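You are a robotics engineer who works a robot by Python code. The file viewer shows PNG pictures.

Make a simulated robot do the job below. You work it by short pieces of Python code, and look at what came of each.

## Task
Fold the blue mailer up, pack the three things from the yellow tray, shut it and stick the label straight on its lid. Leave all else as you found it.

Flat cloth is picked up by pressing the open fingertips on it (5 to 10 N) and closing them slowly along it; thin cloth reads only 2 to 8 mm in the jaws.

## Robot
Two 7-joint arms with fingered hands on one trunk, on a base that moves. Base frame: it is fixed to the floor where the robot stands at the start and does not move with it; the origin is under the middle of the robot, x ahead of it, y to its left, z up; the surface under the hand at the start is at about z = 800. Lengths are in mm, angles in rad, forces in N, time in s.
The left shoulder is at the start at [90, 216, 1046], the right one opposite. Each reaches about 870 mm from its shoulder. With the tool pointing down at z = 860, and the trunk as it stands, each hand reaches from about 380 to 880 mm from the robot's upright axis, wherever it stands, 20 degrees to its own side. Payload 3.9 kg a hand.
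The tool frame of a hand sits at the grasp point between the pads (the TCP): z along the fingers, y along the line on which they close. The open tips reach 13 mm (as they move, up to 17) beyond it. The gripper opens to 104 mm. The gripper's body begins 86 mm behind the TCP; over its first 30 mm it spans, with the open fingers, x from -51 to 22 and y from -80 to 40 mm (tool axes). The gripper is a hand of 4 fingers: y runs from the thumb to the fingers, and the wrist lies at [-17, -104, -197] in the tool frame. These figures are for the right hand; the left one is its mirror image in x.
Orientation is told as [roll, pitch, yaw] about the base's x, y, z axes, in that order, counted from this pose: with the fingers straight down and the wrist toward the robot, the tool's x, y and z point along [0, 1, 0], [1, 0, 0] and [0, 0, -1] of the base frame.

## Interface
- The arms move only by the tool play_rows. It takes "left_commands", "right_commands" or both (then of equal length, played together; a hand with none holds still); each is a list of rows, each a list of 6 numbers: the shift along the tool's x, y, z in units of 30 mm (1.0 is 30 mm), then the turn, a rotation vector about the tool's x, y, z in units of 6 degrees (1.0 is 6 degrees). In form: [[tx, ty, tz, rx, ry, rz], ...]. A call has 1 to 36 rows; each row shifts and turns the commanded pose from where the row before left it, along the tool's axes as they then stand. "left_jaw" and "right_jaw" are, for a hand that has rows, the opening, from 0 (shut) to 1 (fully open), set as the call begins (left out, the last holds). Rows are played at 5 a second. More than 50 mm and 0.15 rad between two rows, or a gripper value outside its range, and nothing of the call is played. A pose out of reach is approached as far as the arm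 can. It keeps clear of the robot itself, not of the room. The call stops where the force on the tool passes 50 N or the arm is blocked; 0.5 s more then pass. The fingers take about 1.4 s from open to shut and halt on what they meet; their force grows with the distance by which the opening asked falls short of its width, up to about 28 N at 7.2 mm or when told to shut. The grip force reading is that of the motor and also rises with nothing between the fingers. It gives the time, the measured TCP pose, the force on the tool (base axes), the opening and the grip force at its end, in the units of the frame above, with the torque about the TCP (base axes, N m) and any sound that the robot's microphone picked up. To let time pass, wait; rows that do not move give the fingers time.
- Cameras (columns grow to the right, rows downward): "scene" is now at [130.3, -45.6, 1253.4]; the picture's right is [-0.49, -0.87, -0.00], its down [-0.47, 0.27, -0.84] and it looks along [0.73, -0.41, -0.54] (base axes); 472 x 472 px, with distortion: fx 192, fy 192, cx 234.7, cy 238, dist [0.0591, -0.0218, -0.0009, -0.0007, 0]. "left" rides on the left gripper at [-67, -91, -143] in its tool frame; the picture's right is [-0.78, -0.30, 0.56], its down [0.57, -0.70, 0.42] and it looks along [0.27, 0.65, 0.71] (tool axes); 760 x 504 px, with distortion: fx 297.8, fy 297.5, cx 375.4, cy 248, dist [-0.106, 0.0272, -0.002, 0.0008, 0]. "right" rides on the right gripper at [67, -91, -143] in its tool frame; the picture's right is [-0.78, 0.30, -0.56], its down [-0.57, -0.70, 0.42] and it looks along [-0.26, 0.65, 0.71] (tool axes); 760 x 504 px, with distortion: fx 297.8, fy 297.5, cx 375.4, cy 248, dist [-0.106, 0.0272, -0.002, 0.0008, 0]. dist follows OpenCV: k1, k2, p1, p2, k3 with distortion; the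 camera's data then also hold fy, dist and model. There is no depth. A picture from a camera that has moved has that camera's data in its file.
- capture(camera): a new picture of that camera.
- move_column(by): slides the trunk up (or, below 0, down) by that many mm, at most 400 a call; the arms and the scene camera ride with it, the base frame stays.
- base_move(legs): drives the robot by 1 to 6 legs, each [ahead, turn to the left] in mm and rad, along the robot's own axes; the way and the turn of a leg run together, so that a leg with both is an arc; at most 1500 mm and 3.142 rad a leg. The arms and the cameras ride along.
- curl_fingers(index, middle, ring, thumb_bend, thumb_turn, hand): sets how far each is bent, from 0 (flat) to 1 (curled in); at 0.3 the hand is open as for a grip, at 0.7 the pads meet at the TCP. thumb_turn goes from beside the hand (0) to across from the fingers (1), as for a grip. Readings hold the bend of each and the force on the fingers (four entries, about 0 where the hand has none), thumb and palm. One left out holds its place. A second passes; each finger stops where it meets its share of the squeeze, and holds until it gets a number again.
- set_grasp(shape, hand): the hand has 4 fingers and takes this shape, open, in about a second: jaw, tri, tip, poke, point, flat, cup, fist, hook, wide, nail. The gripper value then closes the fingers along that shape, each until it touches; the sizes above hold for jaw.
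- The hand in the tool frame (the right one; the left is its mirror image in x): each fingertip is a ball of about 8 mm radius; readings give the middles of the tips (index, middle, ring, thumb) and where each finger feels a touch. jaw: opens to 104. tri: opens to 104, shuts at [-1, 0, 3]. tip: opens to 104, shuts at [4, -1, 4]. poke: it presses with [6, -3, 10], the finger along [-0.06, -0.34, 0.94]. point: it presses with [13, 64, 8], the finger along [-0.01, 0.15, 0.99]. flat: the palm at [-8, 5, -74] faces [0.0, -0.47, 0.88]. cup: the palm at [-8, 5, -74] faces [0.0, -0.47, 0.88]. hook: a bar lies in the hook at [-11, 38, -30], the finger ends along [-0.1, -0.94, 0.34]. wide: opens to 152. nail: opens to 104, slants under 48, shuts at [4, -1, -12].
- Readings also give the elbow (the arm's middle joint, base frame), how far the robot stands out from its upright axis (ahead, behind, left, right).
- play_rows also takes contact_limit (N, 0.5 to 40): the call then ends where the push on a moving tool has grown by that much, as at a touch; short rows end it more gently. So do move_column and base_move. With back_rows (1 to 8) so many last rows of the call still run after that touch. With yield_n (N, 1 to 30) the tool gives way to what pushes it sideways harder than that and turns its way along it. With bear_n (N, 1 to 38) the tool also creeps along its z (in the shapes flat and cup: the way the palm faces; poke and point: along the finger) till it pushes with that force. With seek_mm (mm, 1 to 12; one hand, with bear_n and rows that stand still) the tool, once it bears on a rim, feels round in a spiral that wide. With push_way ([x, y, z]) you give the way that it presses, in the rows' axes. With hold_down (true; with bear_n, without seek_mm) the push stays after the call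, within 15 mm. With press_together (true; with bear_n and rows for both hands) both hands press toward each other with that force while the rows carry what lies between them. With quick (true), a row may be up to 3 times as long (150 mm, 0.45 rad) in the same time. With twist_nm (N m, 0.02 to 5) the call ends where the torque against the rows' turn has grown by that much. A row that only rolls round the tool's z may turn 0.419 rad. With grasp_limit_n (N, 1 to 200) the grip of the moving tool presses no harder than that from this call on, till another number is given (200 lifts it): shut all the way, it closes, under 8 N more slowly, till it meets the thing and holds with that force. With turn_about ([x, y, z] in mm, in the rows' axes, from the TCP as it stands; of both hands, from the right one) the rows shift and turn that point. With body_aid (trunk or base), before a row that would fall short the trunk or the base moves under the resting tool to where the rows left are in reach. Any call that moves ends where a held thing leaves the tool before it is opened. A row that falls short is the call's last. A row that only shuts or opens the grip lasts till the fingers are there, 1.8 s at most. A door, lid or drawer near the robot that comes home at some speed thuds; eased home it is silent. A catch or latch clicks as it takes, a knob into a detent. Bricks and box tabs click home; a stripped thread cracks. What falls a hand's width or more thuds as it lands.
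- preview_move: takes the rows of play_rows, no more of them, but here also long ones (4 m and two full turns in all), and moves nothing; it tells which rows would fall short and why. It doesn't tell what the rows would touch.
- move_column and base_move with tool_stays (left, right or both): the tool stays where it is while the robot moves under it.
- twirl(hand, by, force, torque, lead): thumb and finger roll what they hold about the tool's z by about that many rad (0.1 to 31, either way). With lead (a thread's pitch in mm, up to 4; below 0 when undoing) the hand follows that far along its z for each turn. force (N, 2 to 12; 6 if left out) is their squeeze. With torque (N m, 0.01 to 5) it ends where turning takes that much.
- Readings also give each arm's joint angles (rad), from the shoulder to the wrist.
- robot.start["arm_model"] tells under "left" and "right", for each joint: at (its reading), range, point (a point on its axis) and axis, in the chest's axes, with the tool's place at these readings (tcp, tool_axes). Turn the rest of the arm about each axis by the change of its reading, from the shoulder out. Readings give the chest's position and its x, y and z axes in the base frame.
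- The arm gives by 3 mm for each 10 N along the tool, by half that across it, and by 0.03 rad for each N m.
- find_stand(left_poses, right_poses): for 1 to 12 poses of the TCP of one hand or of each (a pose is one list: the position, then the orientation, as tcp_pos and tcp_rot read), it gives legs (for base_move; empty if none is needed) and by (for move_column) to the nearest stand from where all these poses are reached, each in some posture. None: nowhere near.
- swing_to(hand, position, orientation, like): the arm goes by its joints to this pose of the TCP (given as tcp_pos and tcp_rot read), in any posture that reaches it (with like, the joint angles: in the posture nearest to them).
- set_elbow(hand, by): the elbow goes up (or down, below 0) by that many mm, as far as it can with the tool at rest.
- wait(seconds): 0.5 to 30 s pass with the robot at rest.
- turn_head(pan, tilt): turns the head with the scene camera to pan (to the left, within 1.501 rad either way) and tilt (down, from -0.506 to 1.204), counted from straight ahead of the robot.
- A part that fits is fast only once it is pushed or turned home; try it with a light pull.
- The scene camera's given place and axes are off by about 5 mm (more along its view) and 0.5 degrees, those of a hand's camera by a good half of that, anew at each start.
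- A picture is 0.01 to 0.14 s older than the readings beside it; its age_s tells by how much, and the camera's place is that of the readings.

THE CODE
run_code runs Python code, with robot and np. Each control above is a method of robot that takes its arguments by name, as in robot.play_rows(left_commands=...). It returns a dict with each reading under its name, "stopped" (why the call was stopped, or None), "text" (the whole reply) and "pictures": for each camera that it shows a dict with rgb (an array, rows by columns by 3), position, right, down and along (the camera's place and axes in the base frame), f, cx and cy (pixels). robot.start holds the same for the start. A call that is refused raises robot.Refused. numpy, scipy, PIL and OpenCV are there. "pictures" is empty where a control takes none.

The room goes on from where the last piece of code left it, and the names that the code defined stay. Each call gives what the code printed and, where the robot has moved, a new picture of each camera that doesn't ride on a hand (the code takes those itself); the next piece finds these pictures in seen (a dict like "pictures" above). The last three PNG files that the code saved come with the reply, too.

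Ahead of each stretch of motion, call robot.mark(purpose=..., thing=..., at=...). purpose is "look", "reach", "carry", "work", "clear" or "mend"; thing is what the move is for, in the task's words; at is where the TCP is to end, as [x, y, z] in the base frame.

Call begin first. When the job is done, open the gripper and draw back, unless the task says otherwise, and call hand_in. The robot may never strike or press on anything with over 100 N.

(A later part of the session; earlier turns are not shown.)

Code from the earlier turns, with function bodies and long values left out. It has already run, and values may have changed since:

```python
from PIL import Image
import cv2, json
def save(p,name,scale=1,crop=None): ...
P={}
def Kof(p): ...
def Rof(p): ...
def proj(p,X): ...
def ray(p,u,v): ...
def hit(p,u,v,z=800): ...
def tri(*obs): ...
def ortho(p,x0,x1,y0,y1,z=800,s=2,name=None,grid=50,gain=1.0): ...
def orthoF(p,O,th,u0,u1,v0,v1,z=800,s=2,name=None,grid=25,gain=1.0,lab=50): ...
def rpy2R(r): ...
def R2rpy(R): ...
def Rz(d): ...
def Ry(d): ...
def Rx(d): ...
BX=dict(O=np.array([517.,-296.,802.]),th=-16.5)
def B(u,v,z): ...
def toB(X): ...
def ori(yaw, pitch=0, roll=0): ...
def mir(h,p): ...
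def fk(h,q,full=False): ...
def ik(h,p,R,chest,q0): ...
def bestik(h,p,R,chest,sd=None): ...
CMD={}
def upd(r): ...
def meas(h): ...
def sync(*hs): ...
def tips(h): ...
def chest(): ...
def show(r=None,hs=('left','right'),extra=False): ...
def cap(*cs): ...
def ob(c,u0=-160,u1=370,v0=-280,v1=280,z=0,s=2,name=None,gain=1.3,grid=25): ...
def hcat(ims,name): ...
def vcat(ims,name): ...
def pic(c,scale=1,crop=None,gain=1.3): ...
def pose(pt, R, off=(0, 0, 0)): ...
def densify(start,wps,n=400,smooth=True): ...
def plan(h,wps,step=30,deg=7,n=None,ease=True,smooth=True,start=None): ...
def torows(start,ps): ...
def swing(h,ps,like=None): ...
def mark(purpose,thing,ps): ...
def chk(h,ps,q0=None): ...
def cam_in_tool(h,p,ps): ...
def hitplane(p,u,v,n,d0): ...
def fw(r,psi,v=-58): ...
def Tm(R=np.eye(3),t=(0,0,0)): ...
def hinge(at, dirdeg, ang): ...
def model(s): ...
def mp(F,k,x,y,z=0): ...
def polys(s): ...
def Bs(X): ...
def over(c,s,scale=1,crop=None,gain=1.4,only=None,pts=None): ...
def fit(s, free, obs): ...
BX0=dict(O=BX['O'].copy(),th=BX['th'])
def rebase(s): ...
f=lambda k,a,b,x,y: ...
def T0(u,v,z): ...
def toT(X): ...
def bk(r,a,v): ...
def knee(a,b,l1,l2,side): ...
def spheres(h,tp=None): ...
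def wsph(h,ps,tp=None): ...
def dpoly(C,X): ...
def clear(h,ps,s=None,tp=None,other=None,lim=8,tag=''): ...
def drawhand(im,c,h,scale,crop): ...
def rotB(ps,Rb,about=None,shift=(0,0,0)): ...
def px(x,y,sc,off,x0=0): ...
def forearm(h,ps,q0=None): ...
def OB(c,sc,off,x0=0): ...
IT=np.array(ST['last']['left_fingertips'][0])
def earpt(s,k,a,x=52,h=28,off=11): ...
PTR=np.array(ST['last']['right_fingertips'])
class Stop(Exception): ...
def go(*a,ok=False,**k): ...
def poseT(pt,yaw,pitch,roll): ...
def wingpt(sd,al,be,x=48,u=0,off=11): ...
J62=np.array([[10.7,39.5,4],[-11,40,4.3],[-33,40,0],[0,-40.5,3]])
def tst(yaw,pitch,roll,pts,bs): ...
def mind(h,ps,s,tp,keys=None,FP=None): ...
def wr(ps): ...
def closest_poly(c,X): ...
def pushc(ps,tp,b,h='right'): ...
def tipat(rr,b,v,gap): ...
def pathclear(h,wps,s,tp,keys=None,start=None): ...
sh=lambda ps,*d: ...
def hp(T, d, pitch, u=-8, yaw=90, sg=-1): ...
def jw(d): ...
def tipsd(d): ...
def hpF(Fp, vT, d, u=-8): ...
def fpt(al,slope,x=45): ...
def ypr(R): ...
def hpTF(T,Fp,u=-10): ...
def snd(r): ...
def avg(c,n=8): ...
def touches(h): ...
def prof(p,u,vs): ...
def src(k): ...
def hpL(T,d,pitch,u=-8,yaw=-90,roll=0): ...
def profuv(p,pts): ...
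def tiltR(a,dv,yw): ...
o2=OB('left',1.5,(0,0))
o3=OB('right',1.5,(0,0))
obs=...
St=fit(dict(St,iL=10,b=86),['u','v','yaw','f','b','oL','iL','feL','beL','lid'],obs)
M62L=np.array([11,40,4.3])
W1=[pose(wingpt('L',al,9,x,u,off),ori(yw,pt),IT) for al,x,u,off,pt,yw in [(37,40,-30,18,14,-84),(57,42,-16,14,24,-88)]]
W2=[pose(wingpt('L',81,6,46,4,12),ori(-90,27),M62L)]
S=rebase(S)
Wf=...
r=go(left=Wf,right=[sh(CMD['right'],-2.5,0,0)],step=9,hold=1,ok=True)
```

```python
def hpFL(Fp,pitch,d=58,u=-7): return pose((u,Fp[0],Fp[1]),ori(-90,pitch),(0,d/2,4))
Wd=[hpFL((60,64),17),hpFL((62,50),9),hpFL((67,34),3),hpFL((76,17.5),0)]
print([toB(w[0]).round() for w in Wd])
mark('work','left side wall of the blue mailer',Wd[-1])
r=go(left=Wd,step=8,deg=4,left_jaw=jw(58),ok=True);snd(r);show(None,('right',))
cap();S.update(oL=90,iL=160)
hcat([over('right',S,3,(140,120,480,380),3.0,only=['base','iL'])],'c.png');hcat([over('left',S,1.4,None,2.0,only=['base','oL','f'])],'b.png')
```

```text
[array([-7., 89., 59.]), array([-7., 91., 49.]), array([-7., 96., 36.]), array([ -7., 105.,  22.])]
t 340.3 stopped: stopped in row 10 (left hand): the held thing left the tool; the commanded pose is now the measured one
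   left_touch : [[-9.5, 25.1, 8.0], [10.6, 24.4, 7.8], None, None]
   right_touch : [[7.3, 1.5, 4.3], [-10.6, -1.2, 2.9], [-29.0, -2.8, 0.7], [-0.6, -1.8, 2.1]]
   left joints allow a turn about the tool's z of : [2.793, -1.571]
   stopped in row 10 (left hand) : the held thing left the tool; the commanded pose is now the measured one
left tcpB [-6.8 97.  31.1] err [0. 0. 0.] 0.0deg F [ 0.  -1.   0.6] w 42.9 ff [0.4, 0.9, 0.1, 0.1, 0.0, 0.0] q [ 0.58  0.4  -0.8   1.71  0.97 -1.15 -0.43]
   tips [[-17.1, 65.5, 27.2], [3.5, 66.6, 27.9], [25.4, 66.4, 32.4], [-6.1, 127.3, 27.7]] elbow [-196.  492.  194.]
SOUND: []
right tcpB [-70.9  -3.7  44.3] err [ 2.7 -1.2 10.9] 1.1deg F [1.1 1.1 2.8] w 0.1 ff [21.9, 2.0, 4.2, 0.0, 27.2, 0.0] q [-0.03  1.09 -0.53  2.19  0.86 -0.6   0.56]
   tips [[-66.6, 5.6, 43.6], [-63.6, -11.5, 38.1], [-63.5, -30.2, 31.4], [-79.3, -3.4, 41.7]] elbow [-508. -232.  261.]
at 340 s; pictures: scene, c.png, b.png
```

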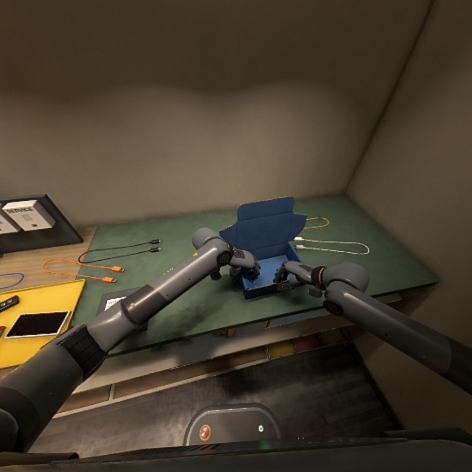

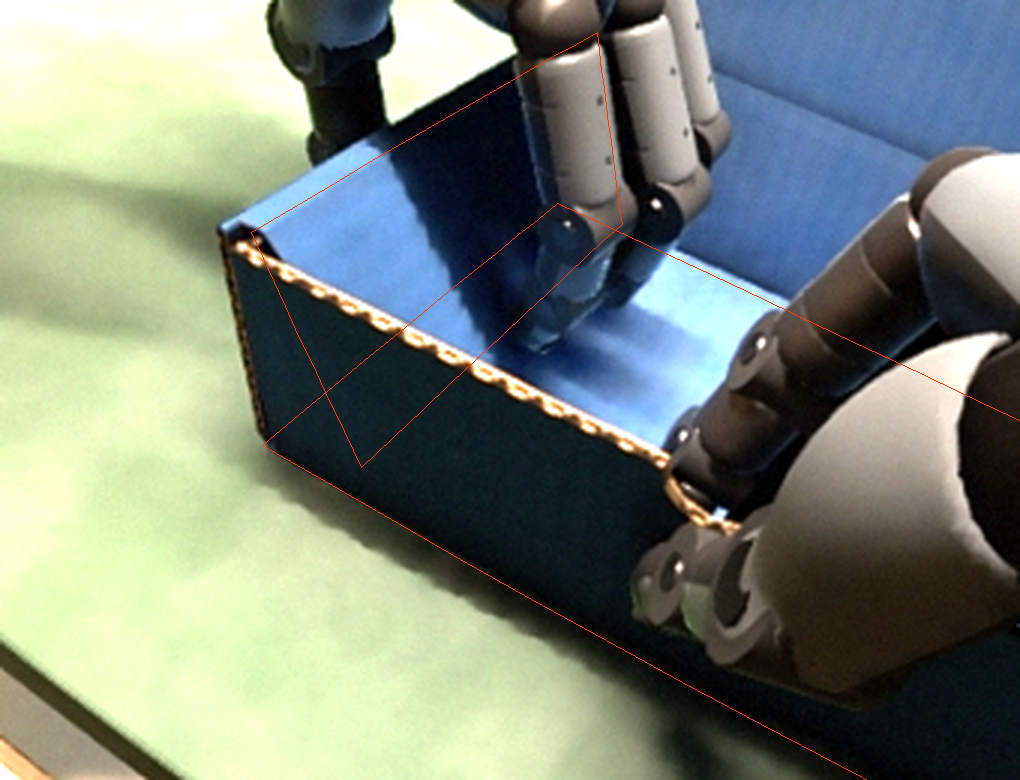

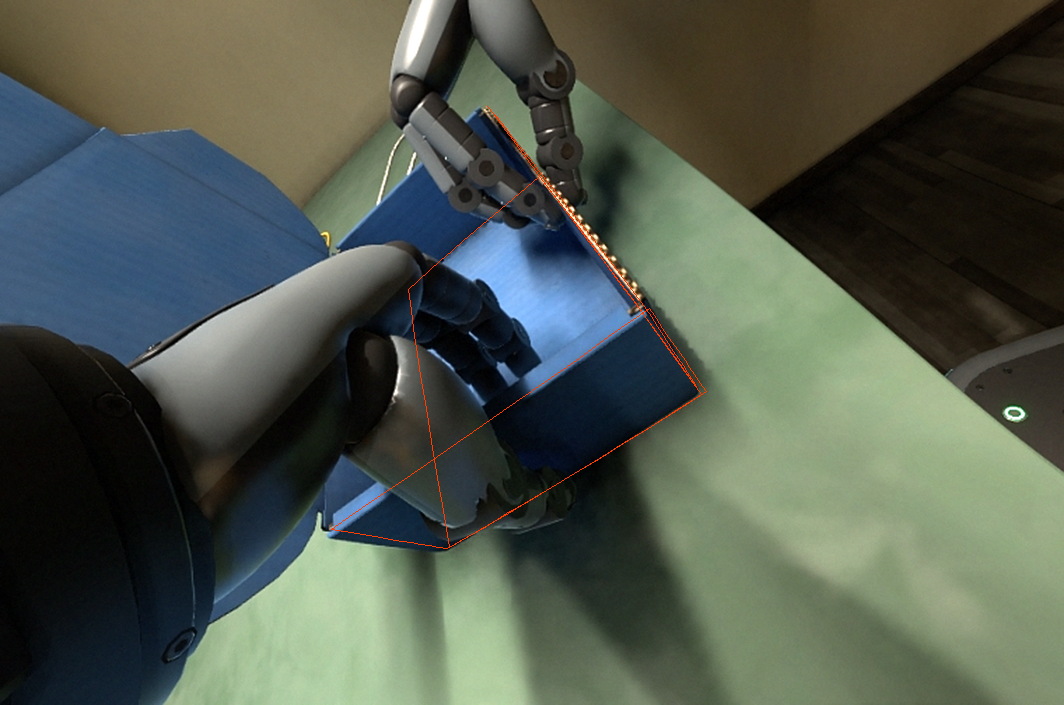

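```python
sync('left','right')
l1=pose((-7,104,16.5),ori(-90,0)); l2=pose((-7,108.5,15.5),ori(-90,1))
mark('work','left side wall of the blue mailer',l2)
r=go(left=[l1],right=[sh(CMD['right'],0,0,-9)],step=5,ok=True);snd(r)
if r['stopped']: sync('left','right')
r=go(left=[l2],n=2,left_jaw=0.0,hold=6,ok=True);snd(r);show(None,('right',))
if r['stopped']: sync('left','right')
cap();hcat([pic('right',3,(140,120,480,380),3.0)],'c.png');hcat([over('left',S,1.4,None,2.0,only=['base','oL','f'])],'b.png')
```

```text
t 341.9 stopped: None
   left_touch : [[-10.6, 23.7, 6.3], [10.5, 21.8, 6.8], None, None]
   right_touch : [[7.9, 1.7, 4.5], [-9.9, -1.3, 3.0], [-28.7, -4.0, -0.3], [-0.7, -2.8, 3.1]]
   left joints allow a turn about the tool's z of : [2.793, -1.745]
   right joints allow a turn about the tool's z of : [1.745, -0.175]
left tcpB [ -9.7 105.4  18.3] err [-2.7  1.4  1.8] 0.3deg F [-0.9 -2.3  2.3] w 41.7 ff [1.4, 0.5, 0.0, 0.0, 0.1, 0.0] q [ 0.57  0.4  -0.82  1.69  0.95 -1.14 -0.43]
   tips [[-18.6, 76.3, 14.7], [1.6, 76.4, 14.8], [23.1, 76.0, 18.9], [-9.1, 135.7, 15.6]] elbow [-194.  494.  192.]
right tcpB [-71.4  -3.3  43.2] err [-0.5  0.4  7.9] 0.4deg F [-1.6 -0.1 15.3] w 0.1 ff [22.9, 1.9, 4.8, 0.0, 30.1, 0.0] q [-0.03  1.09 -0.53  2.18  0.86 -0.58  0.55]
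   tips [[-67.1, 6.0, 42.6], [-64.8, -10.0, 35.8], [-63.8, -29.7, 30.3], [-79.8, -3.0, 40.5]] elbow [-506. -231.  265.]
SOUND: []
t 344.0 stopped: None
   left_mean force : [-0.83, -2.47, 1.11]
   left_touch : [[-9.1, 23.4, 5.4], [11.0, 22.6, 5.2], [31.7, 20.9, 1.9], [0.7, -2.3, 1.4]]
   right_mean force : [-0.76, 0.22, 15.96]
   right_touch : [[7.5, 1.5, 4.0], [-10.1, -0.9, 3.7], [-29.3, -4.2, 0.7], [-1.1, -3.2, 3.0]]
   left joints allow a turn about the tool's z of : [2.793, -1.745]
left tcpB [ -7.  109.3  14.9] err [-0.   0.8 -0.6] 0.6deg F [-1.   0.2  1.5] w 24.0 ff [7.3, 3.9, 1.2, 0.0, 12.2, 0.0] q [ 0.55  0.41 -0.81  1.7   0.96 -1.13 -0.45]
   tips [[-16.8, 81.5, 10.3], [3.9, 80.6, 11.2], [24.5, 81.6, 15.1], [-6.9, 118.7, 12.7]] elbow [-198.  499.  191.]
SOUND: []
right tcpB [-71.2  -3.2  43. ] err [-0.3  0.4  7.7] 0.4deg F [-1.  -0.5 15.8] w 0.1 ff [23.2, 1.6, 5.6, 0.0, 30.5, 0.0] q [-0.03  1.09 -0.53  2.18  0.86 -0.58  0.55]
   tips [[-66.9, 6.1, 42.4], [-64.6, -9.9, 35.6], [-64.2, -30.1, 31.3], [-79.6, -3.0, 40.3]] elbow [-503. -227.  261.]
at 344 s; pictures: scene, c.png, b.png
```

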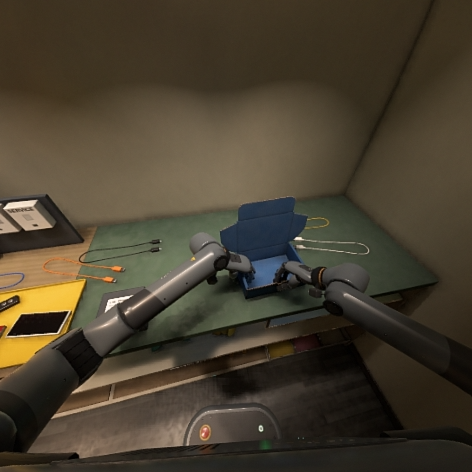

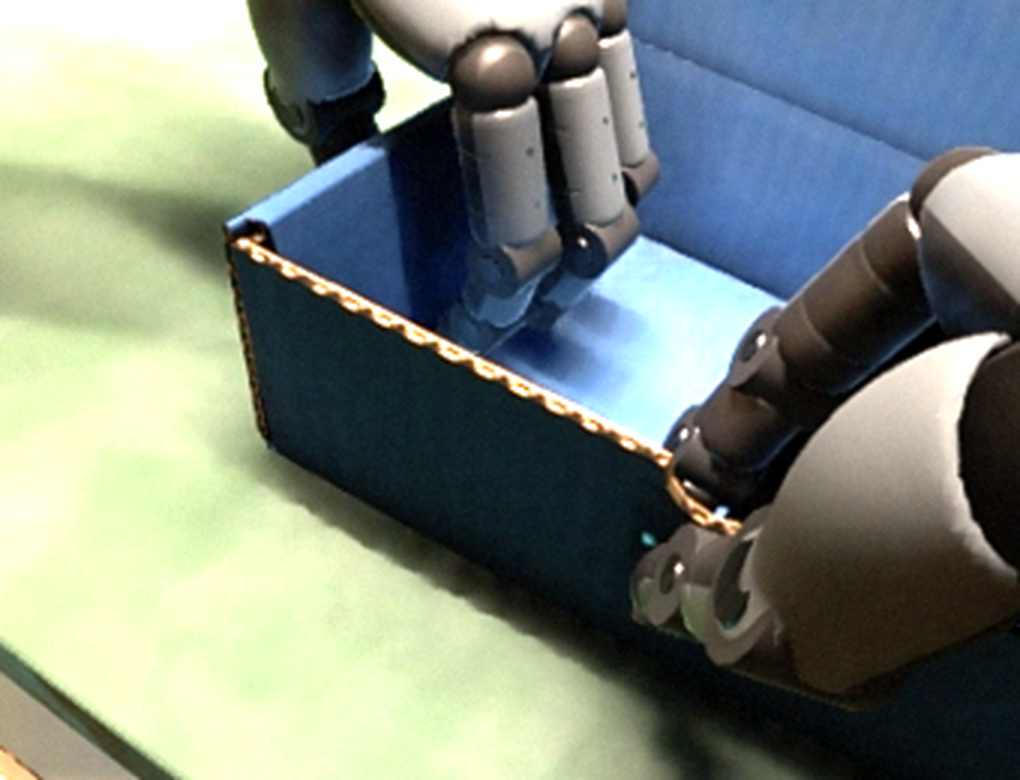

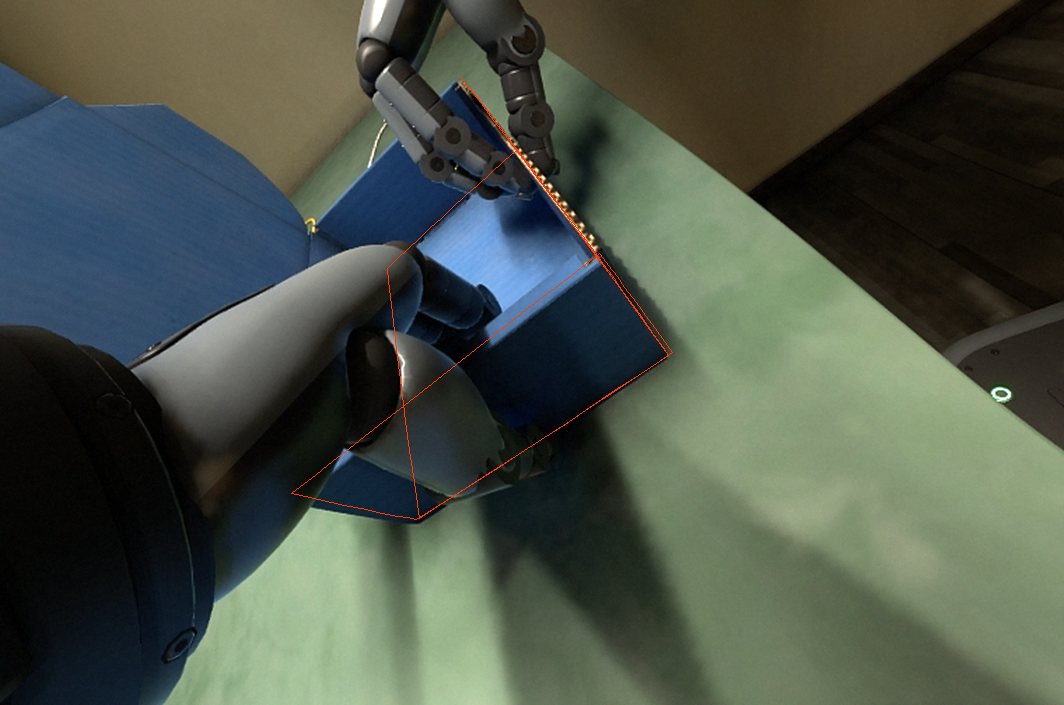

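```python
d1=rotB(CMD['left'],Rx(-8),about=(-7,112,13),shift=(0,1,0.5));print(ypr(d1[1]),toB(d1[0]))
r=go(left=[d1],n=5,hold=4,left_jaw=0.0,ok=True);snd(r);show(None,('right',))
if r['stopped']: sync('left','right')
print(touches('left'))
cap();hcat([pic('right',3,(140,120,480,380),3.0)],'c.png');hcat([over('left',S,1.4,None,2.0,only=['base','oL','f'])],'b.png')
```

```text
(np.float64(-90.0), np.float64(9.0), np.float64(0.0)) [ -7.  109.9  16.5]
t 346.4 stopped: None
   left_mean force : [2.16, 5.54, -0.02]
   left_touch : [[-9.3, 13.2, 2.2], [10.4, 13.9, 1.0], [30.9, 13.8, -1.1], [0.3, 3.9, 1.3]]
   right_mean force : [-4.81, -3.85, 16.81]
   right_touch : [[8.4, 2.3, 4.0], [-9.5, -0.8, 2.2], [-29.0, -4.0, -0.5], [1.0, -2.7, 2.0]]
   left joints allow a turn about the tool's z of : [2.793, -1.571]
left tcpB [ -6.1 113.   13.9] err [ 0.9  3.2 -2.6] 0.7deg F [1.1 5.  0. ] w 15.8 ff [8.6, 3.7, 3.8, 0.0, 21.1, 0.0] q [ 0.48  0.45 -0.75  1.72  1.04 -1.04 -0.56]
   tips [[-13.9, 94.9, 13.4], [5.4, 93.9, 14.5], [24.9, 94.4, 16.6], [-5.5, 114.7, 13.6]] elbow [-216.  516.  183.]
SOUND: []
right tcpB [-71.7  -3.4  42.6] err [-0.8  0.2  7.3] 0.4deg F [-3.5 -4.5 16.5] w 0.1 ff [19.2, 4.7, 5.7, 0.1, 32.2, 0.0] q [-0.03  1.09 -0.53  2.18  0.87 -0.58  0.55]
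   tips [[-67.4, 5.9, 42.0], [-64.1, -11.5, 37.4], [-64.7, -30.3, 30.9], [-80.1, -3.2, 39.9]] elbow [-510. -228.  263.]
[array([-15.4,  99.6,  13.6]), array([ 4.3, 99.2, 14.9]), array([24.8, 99.6, 17. ]), array([ -5.8, 109. ,  13.2])]
at 346 s; pictures: scene, c.png, b.png
```

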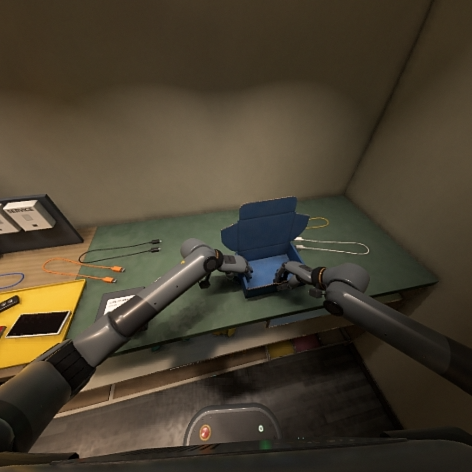

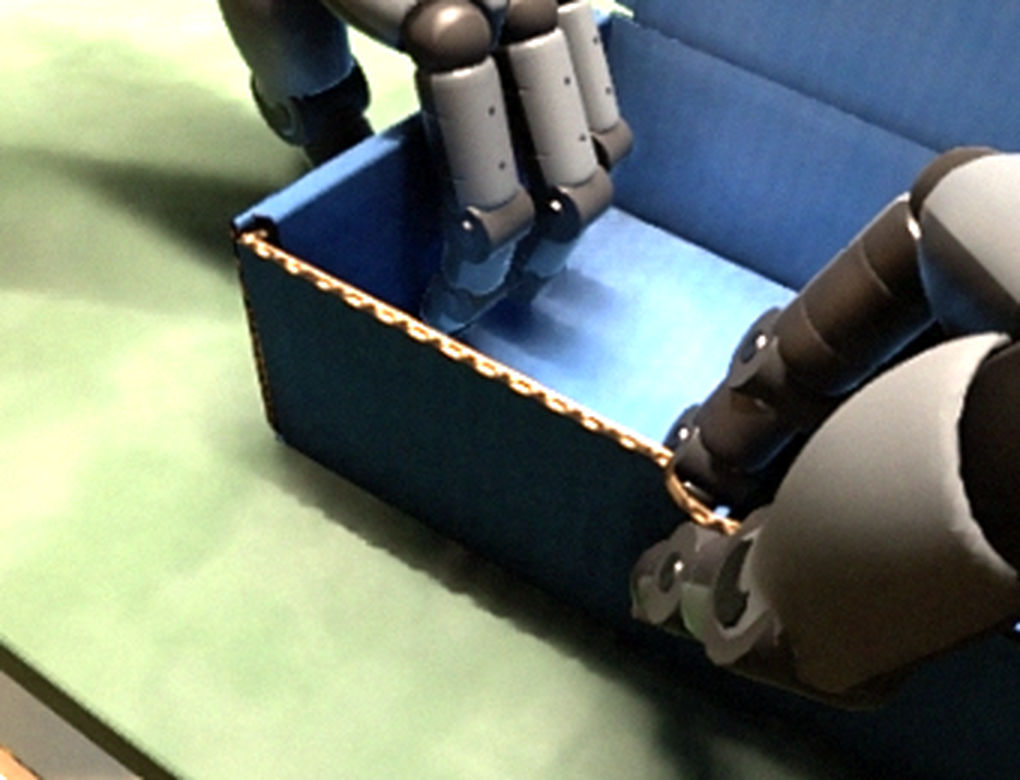

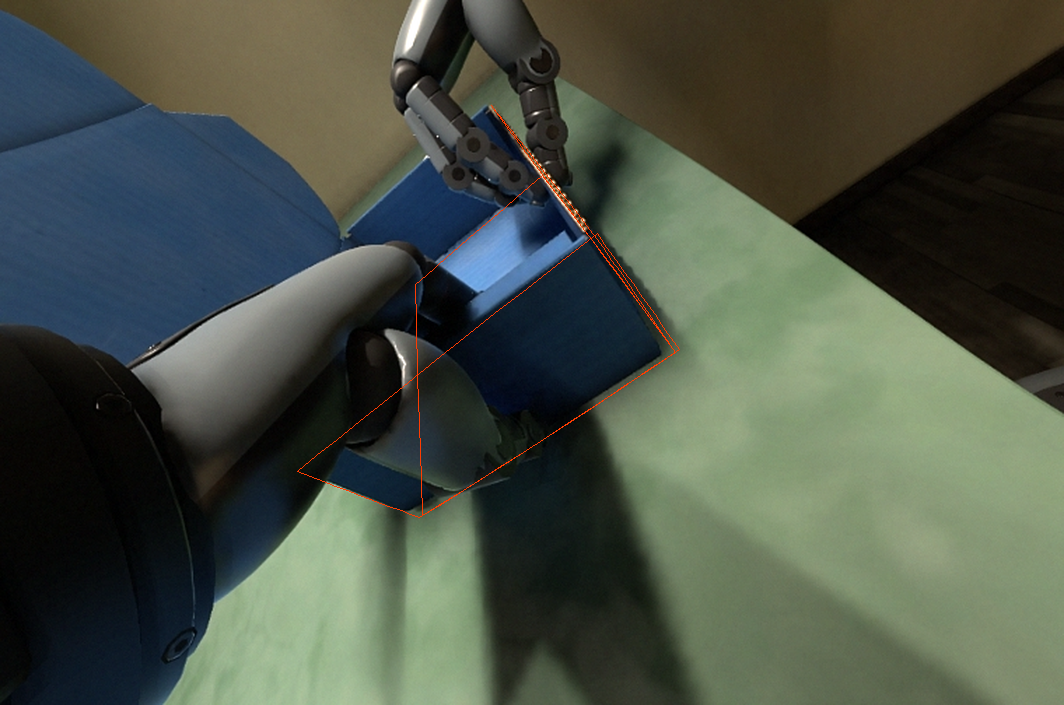

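```python
d2=rotB(CMD['left'],Rx(13),about=(-7,104,14),shift=(0,2,-8));print(ypr(d2[1]),toB(d2[0]))
r=go(left=[d2],n=6,hold=2,ok=True);snd(r);show(None,('right',))
if r['stopped']: sync('left','right')
print(touches('left'))
```

```text
(np.float64(-90.0), np.float64(-4.0), np.float64(0.0)) [ -7.  111.2   9.7]
t 348.3 stopped: None
   left_mean force : [2.06, 3.16, 8.37]
   left_touch : [[-10.4, 14.2, 6.2], [10.8, 12.0, 1.9], [31.0, 12.0, -0.8], [0.1, 2.8, 1.1]]
   right_mean force : [-0.87, -4.58, 15.56]
   right_touch : [[7.6, 2.2, 3.9], [-10.3, -1.6, 1.3], [-28.9, -4.6, -0.4], [0.4, -1.8, 2.4]]
   left joints allow a turn about the tool's z of : [1.745, -1.745]
left tcpB [ -5.5 113.   12.7] err [1.5 1.8 3. ] 0.5deg F [1.5 3.5 9.9] w 14.6 ff [14.0, 4.2, 2.4, 0.1, 21.1, 0.1] q [ 0.59  0.4  -0.84  1.67  0.94 -1.19 -0.41]
   tips [[-13.7, 96.2, 8.8], [6.0, 95.6, 10.3], [25.1, 95.4, 11.7], [-5.9, 116.0, 12.2]] elbow [-190.  490.  196.]
SOUND: []
right tcpB [-70.2  -3.3  44.5] err [0.7 0.4 9.2] 0.5deg F [ 0.7 -5.3 16.1] w 0.1 ff [20.4, 5.1, 5.7, 0.0, 29.9, 0.1] q [-0.03  1.09 -0.53  2.18  0.87 -0.58  0.55]
   tips [[-64.8, 6.5, 44.0], [-62.6, -11.4, 39.4], [-63.2, -30.2, 32.9], [-77.1, -3.6, 41.6]] elbow [-507. -230.  260.]
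[array([-15.8,  99.2,   5.6]), array([  5.4, 101.1,  10.1]), array([ 25.6, 101. ,  12.9]), array([ -5.4, 110.2,  11.4])]
at 348 s; pictures: scene
```

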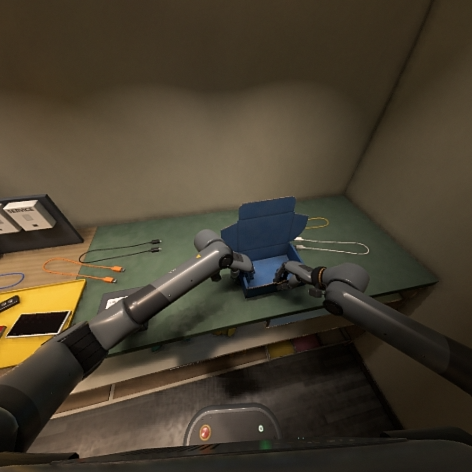

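```python
e0=pose((-7,106,14),ori(-90,-2)); e1=pose((-8,105,93),ori(-90,-2))
mark('work','left side wall of the blue mailer',e1)
r=go(left=plan('left',[e0],n=2,ease=False)+[e0]+plan('left',[e1],step=22,start=e0),raw=True,left_jaw=0.26,ok=True);snd(r);show(None,('right',))
cap();PR=avg('right');hcat([pic(PR,5,(190,140,400,310),3.4)],'c.png');hcat([over('left',S,1.4,None,2.0,only=['base','oL','f'])],'b.png')
```

```text
t 350.5 stopped: None
   right_touch : [[8.2, 2.5, 3.8], [-10.2, -2.0, 2.3], [-29.3, -3.5, 0.1], [0.2, -1.7, 1.8]]
   left joints allow a turn about the tool's z of : [2.967, -2.094]
left tcpB [-10.5 104.9  92.3] err [-2.5 -0.1 -0.7] 0.1deg F [0.3 0.4 0.1] w 27.7 ff [0.1, 0.0, 0.0, 0.0, 0.0, 0.0] q [ 0.66  0.43 -0.76  1.81  0.99 -1.32 -0.31]
   tips [[-19.1, 84.0, 87.3], [0.1, 82.7, 88.6], [21.0, 84.2, 91.2], [-10.4, 126.3, 90.5]] elbow [-176.  497.  212.]
SOUND: []
right tcpB [-70.1  -3.3  44.5] err [0.8 0.4 9.2] 0.5deg F [-0.6 -3.3 16.3] w 0.1 ff [20.0, 5.1, 5.4, 0.0, 30.5, 0.1] q [-0.03  1.09 -0.53  2.18  0.87 -0.58  0.55]
   tips [[-64.7, 6.5, 44.1], [-62.5, -11.4, 39.4], [-63.1, -30.2, 32.8], [-76.7, -3.1, 42.5]] elbow [-507. -230.  260.]
at 351 s; pictures: scene, c.png, b.png
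```

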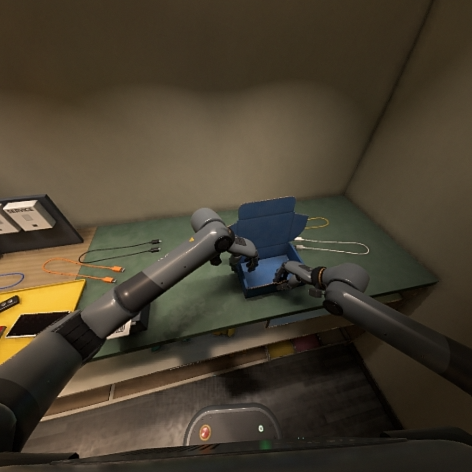

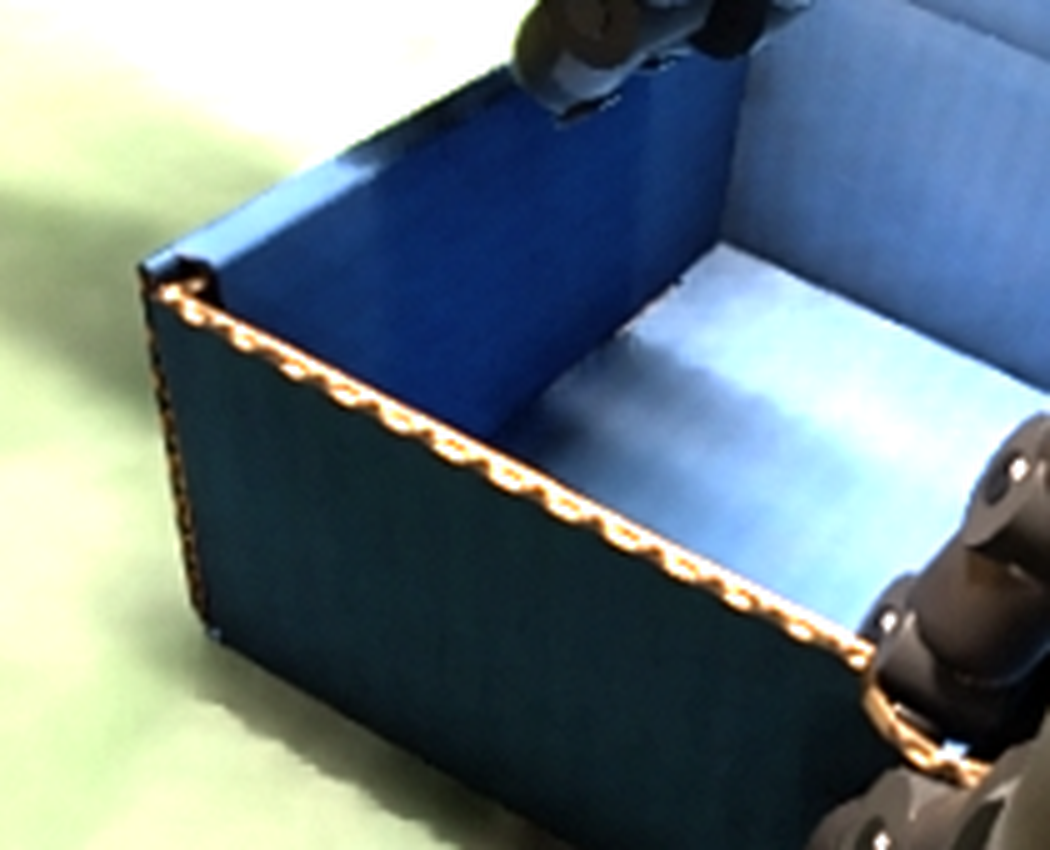

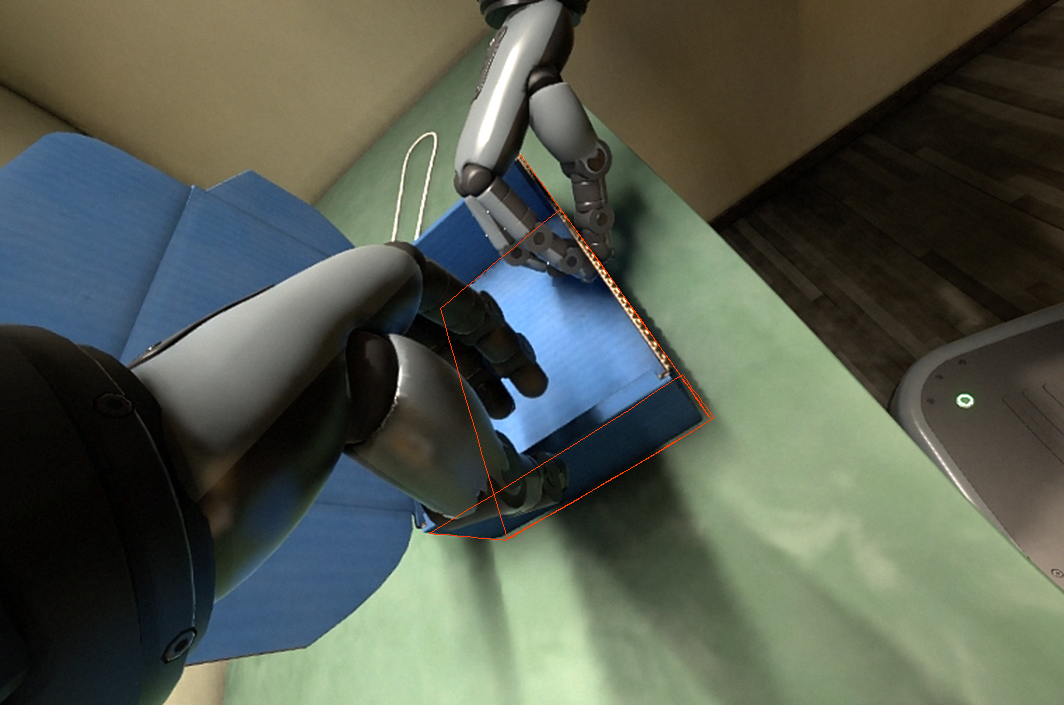

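```python
sync('left')
r=go(left=[sh(CMD['left'],2,1,-3)],left_jaw=0.0,quiet=True,n=1);r=go(left=[CMD['left']],left_jaw=0.0,quiet=True) if r['left_grip_width']>1 else r
tp=tips('left');print(tp)
dv=102.0-tp[:3,1].mean()
r=go(left=[sh(CMD['left'],0,dv,-8),sh(CMD['left'],0,dv,-24)],step=4,hold=1,ok=True);snd(r);show(None,('right',));print(touches('left'))
cap();PR=avg('right');hcat([pic(PR,5,(190,140,400,310),3.4)],'c.png');hcat([over('left',S,1.4,None,2.0,only=['base','oL','f'])],'b.png')
```

```text
[[-14.  103.7  86. ]
 [  3.8 104.9  86.3]
 [ 22.5 102.6  89. ]
 [ -7.4 111.7  88.1]]
t 354.3 stopped: None
   left_touch : [None, [7.7, -2.6, 6.5], None, None]
   right_touch : [[8.2, 3.1, 5.2], [-10.1, -0.1, 2.2], [-28.5, -3.5, 0.4], [-0.2, -2.3, 2.0]]
   left joints allow a turn about the tool's z of : [2.793, -1.92]
   heard : click, click
left tcpB [ -7.3 101.6  77.6] err [ 1.2 -2.5 12.3] 0.8deg F [ 0.7 -3.1 21.2] w 0.0 ff [0.0, 13.7, 0.0, 0.0, 0.0, 0.0] q [ 0.65  0.42 -0.78  1.78  0.97 -1.27 -0.33]
   tips [[-14.9, 101.3, 74.1], [4.2, 100.6, 77.1], [21.9, 102.6, 78.3], [-6.0, 108.3, 75.8]] elbow [-172.  492.  208.]
SOUND: ['heard: click, click']
right tcpB [-71.6  -2.7  41.2] err [-0.6  1.   5.9] 0.6deg F [ 1.7 -1.1 14. ] w 0.1 ff [20.1, 5.4, 5.6, 0.0, 28.7, 0.0] q [-0.02  1.09 -0.54  2.18  0.86 -0.58  0.55]
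   tips [[-66.0, 7.0, 40.6], [-64.0, -10.8, 36.1], [-64.3, -28.8, 28.8], [-78.2, -2.5, 39.2]] elbow [-508. -231.  260.]
[None, array([  0.5, 104.4,  71.3]), None, None]
at 354 s; pictures: scene, c.png, b.png
```

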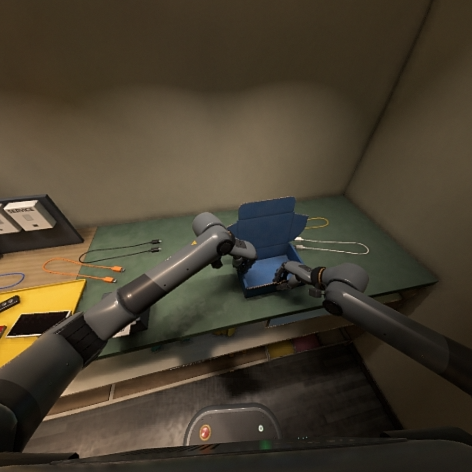

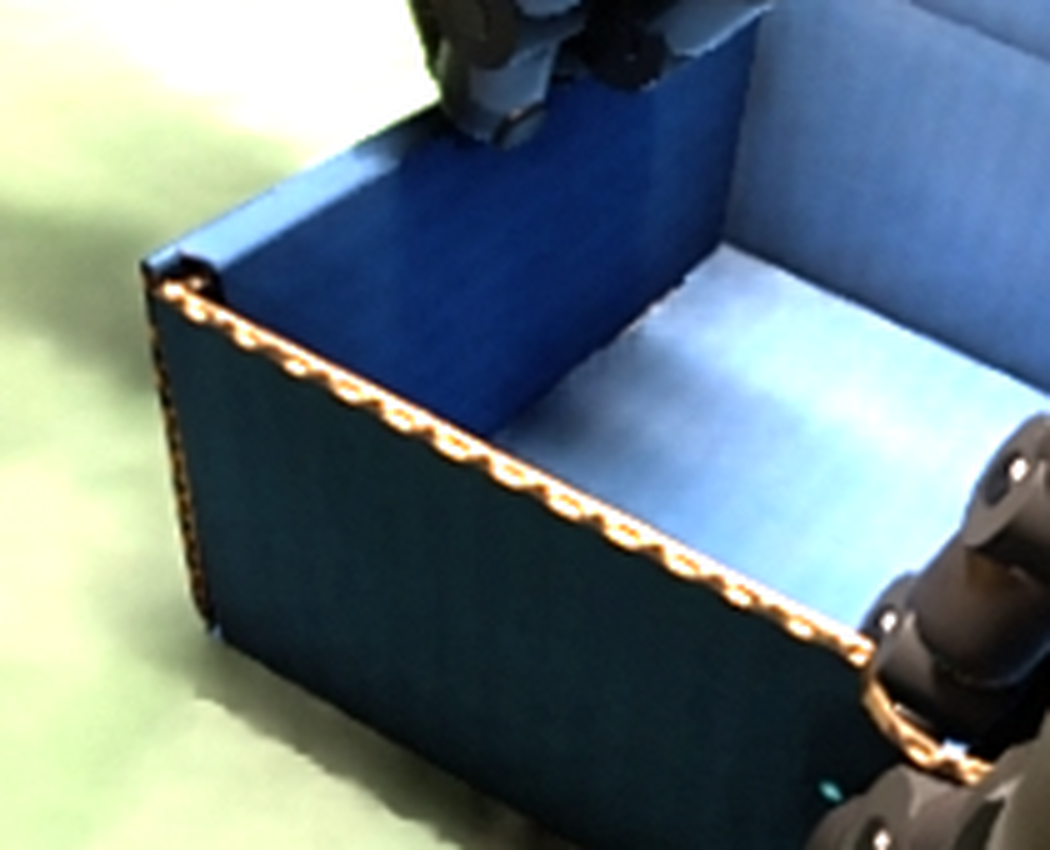

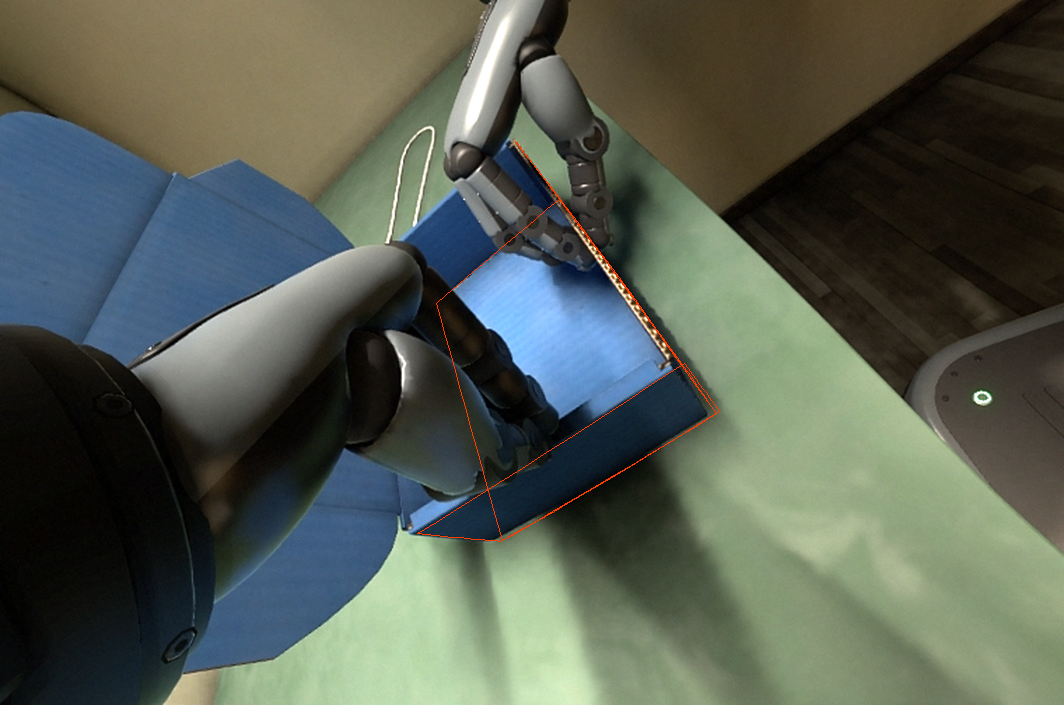

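```python
S.update(oL=90,iL=180,feL=90,beL=90,f=89)
o2=OB('left',1.4,(0,0))
robot.mark(purpose='look',thing='the three things in the yellow tray',at=[float(x) for x in meas('left')[0]])
r=upd(robot.turn_head(pan=0.72,tilt=0.72))
PS=avg('scene');P['scene']=PS
hcat([pic(PS,2.2,None,1.5)],'a.png')
```

```text
at 356 s; pictures: scene, a.png
```

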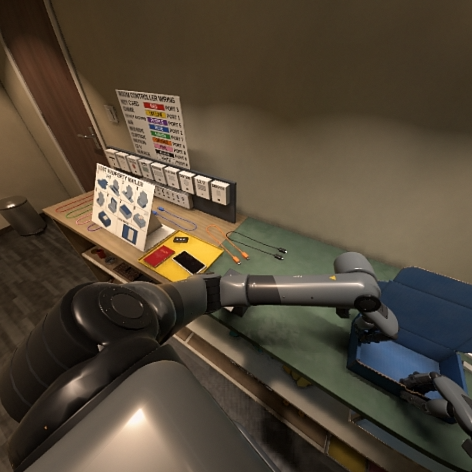

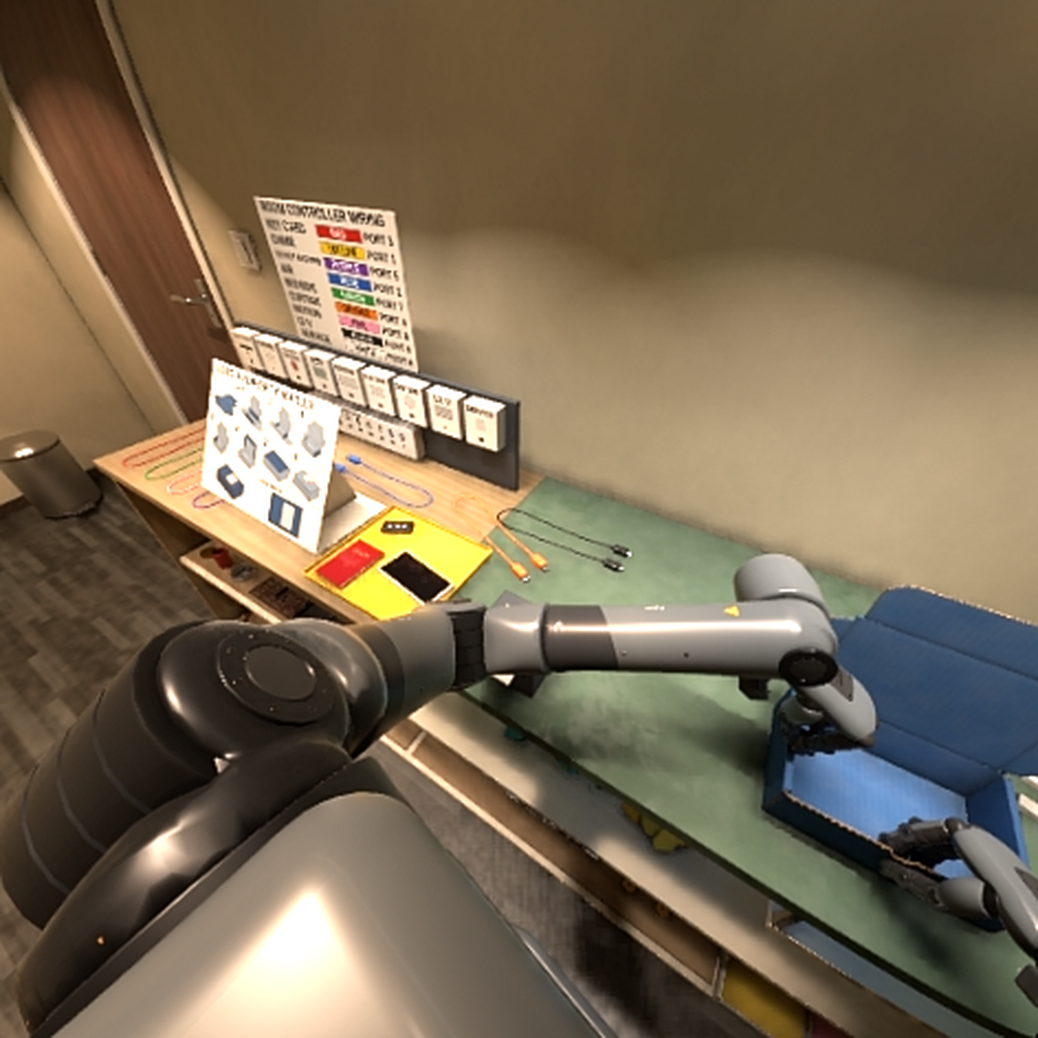

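```python
orthoF(PS,BX0['O'],np.radians(BX0['th']),-175,225,475,1025,z=808,s=2,name='a.png',gain=1.3)
hcat([pic(PS,10,(85,155,185,260),1.0)],'b.png')
print(toT(PS['position']), toT(B(0,0,0)), BX, toT(chest()[0]) if isinstance(chest(),tuple) else chest())
```

```text
[-356.4  158.7  628.7] [  44.4 -100.4    0. ] {'O': array([ 532.4, -407.4,  803. ]), 'th': -12.7} [-478.   116.   410.7]
at 356 s; pictures: a.png, b.png
```

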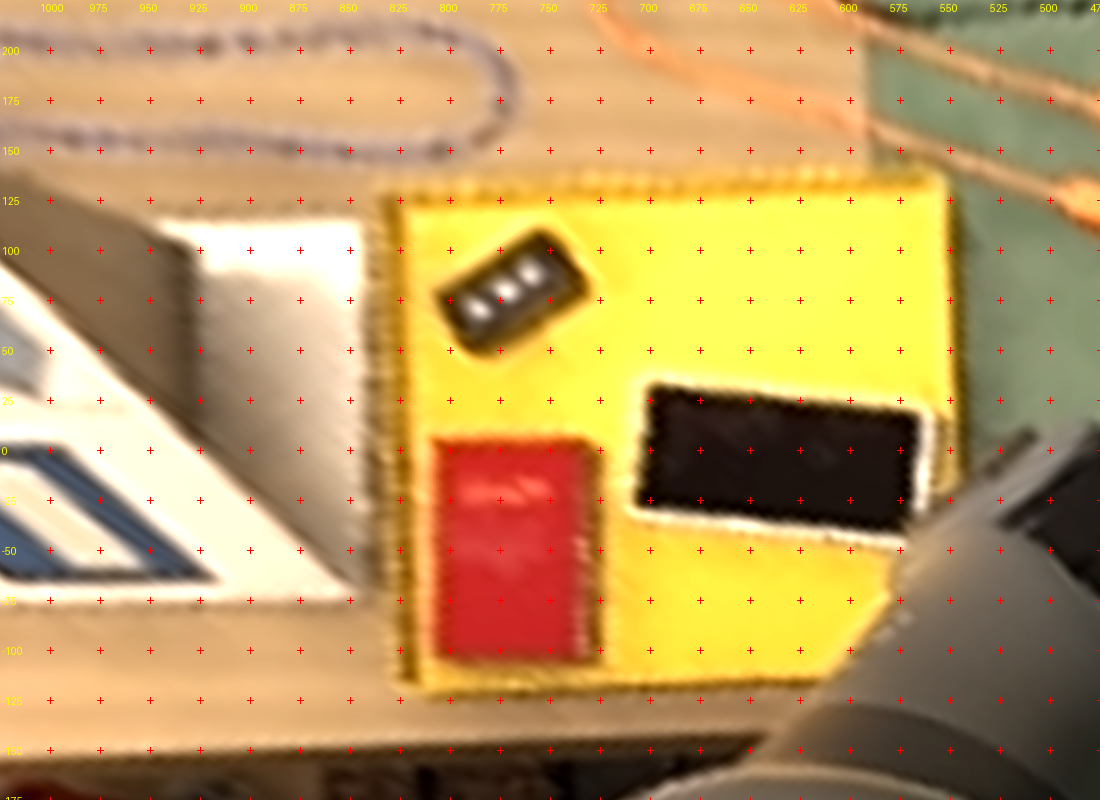

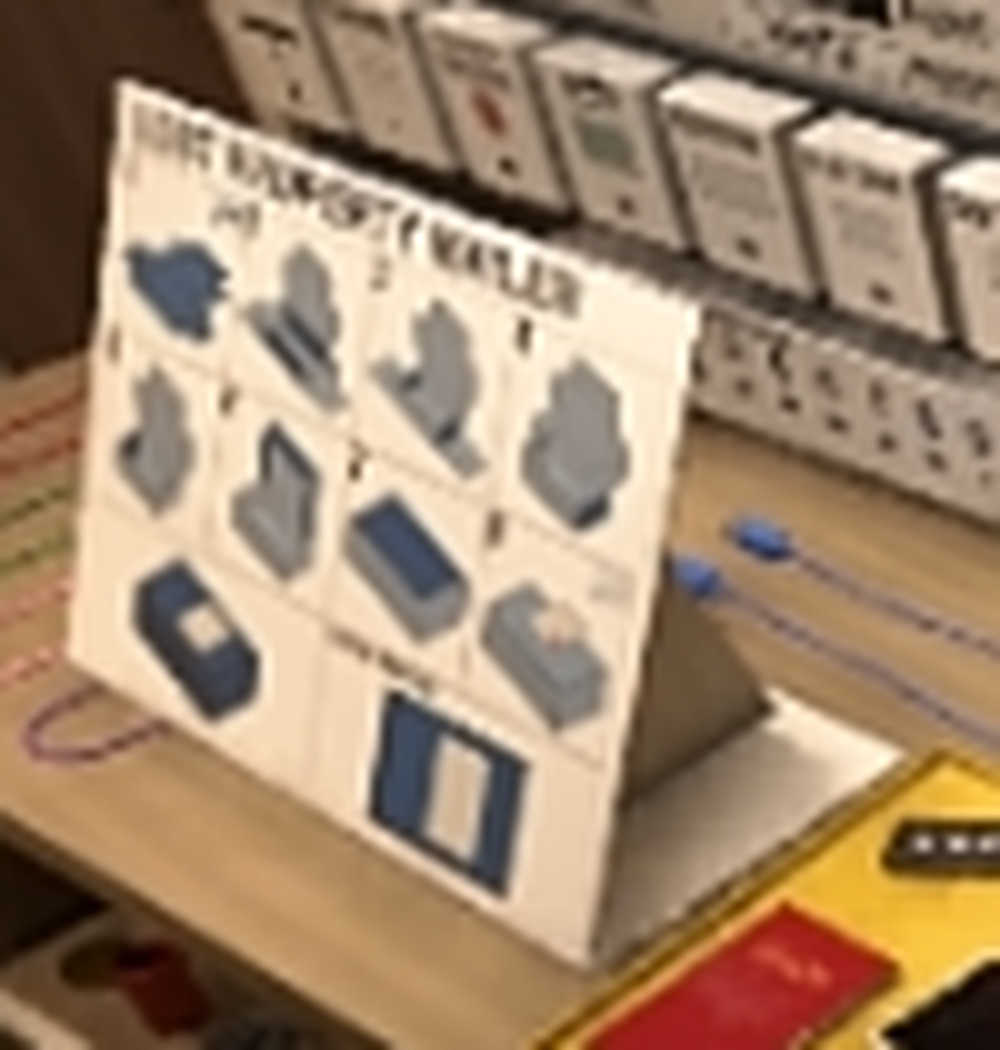

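```python
cs=[px(x,y,10,(85,155)) for x,y in ((120,80),(700,300),(595,965),(70,660))]
BRc=hit(PS,*cs[2],802);BLc=hit(PS,*cs[3],802)
ex=(BRc-BLc);Wc=np.linalg.norm(ex);ex/=Wc
def ontop(uv,Pb):
    o,d=ray(PS,*uv);t=np.dot(Pb-o,ex)/np.dot(d,ex);return o+d*t
TRc=ontop(cs[1],BRc);TLc=ontop(cs[0],BLc)
print('card',[toT(x).round() for x in (TLc,TRc,BRc,BLc)],Wc,np.linalg.norm(TRc-BRc))
ey=((TRc-BRc)+(TLc-BLc))/2;Hc=np.linalg.norm(ey);ey/=Hc
def cardimg(p,s=3,gain=1.0):
    a,b=np.meshgrid(np.arange(-10,Wc+10,1/s),np.arange(Hc+10,-10,-1/s))
    X=BLc+a.reshape(-1,1)*ex+b.reshape(-1,1)*ey;uv=proj(p,X).astype(np.float32)
    im=cv2.remap(np.asarray(p['rgb']).astype(np.float32),uv[:,0].reshape(a.shape),uv[:,1].reshape(a.shape),cv2.INTER_LANCZOS4)
    return Image.fromarray(np.clip(im*gain,0,255).astype(np.uint8))
cardimg(PS).save('a.png')
```

```text
card [array([  77., 1279.,  261.]), array([ 82., 854., 263.]), array([-67., 852.,  -1.]), array([ -75., 1277.,   -1.])] 425.0244795419421 303.1959485925881
at 356 s; pictures: a.png
```

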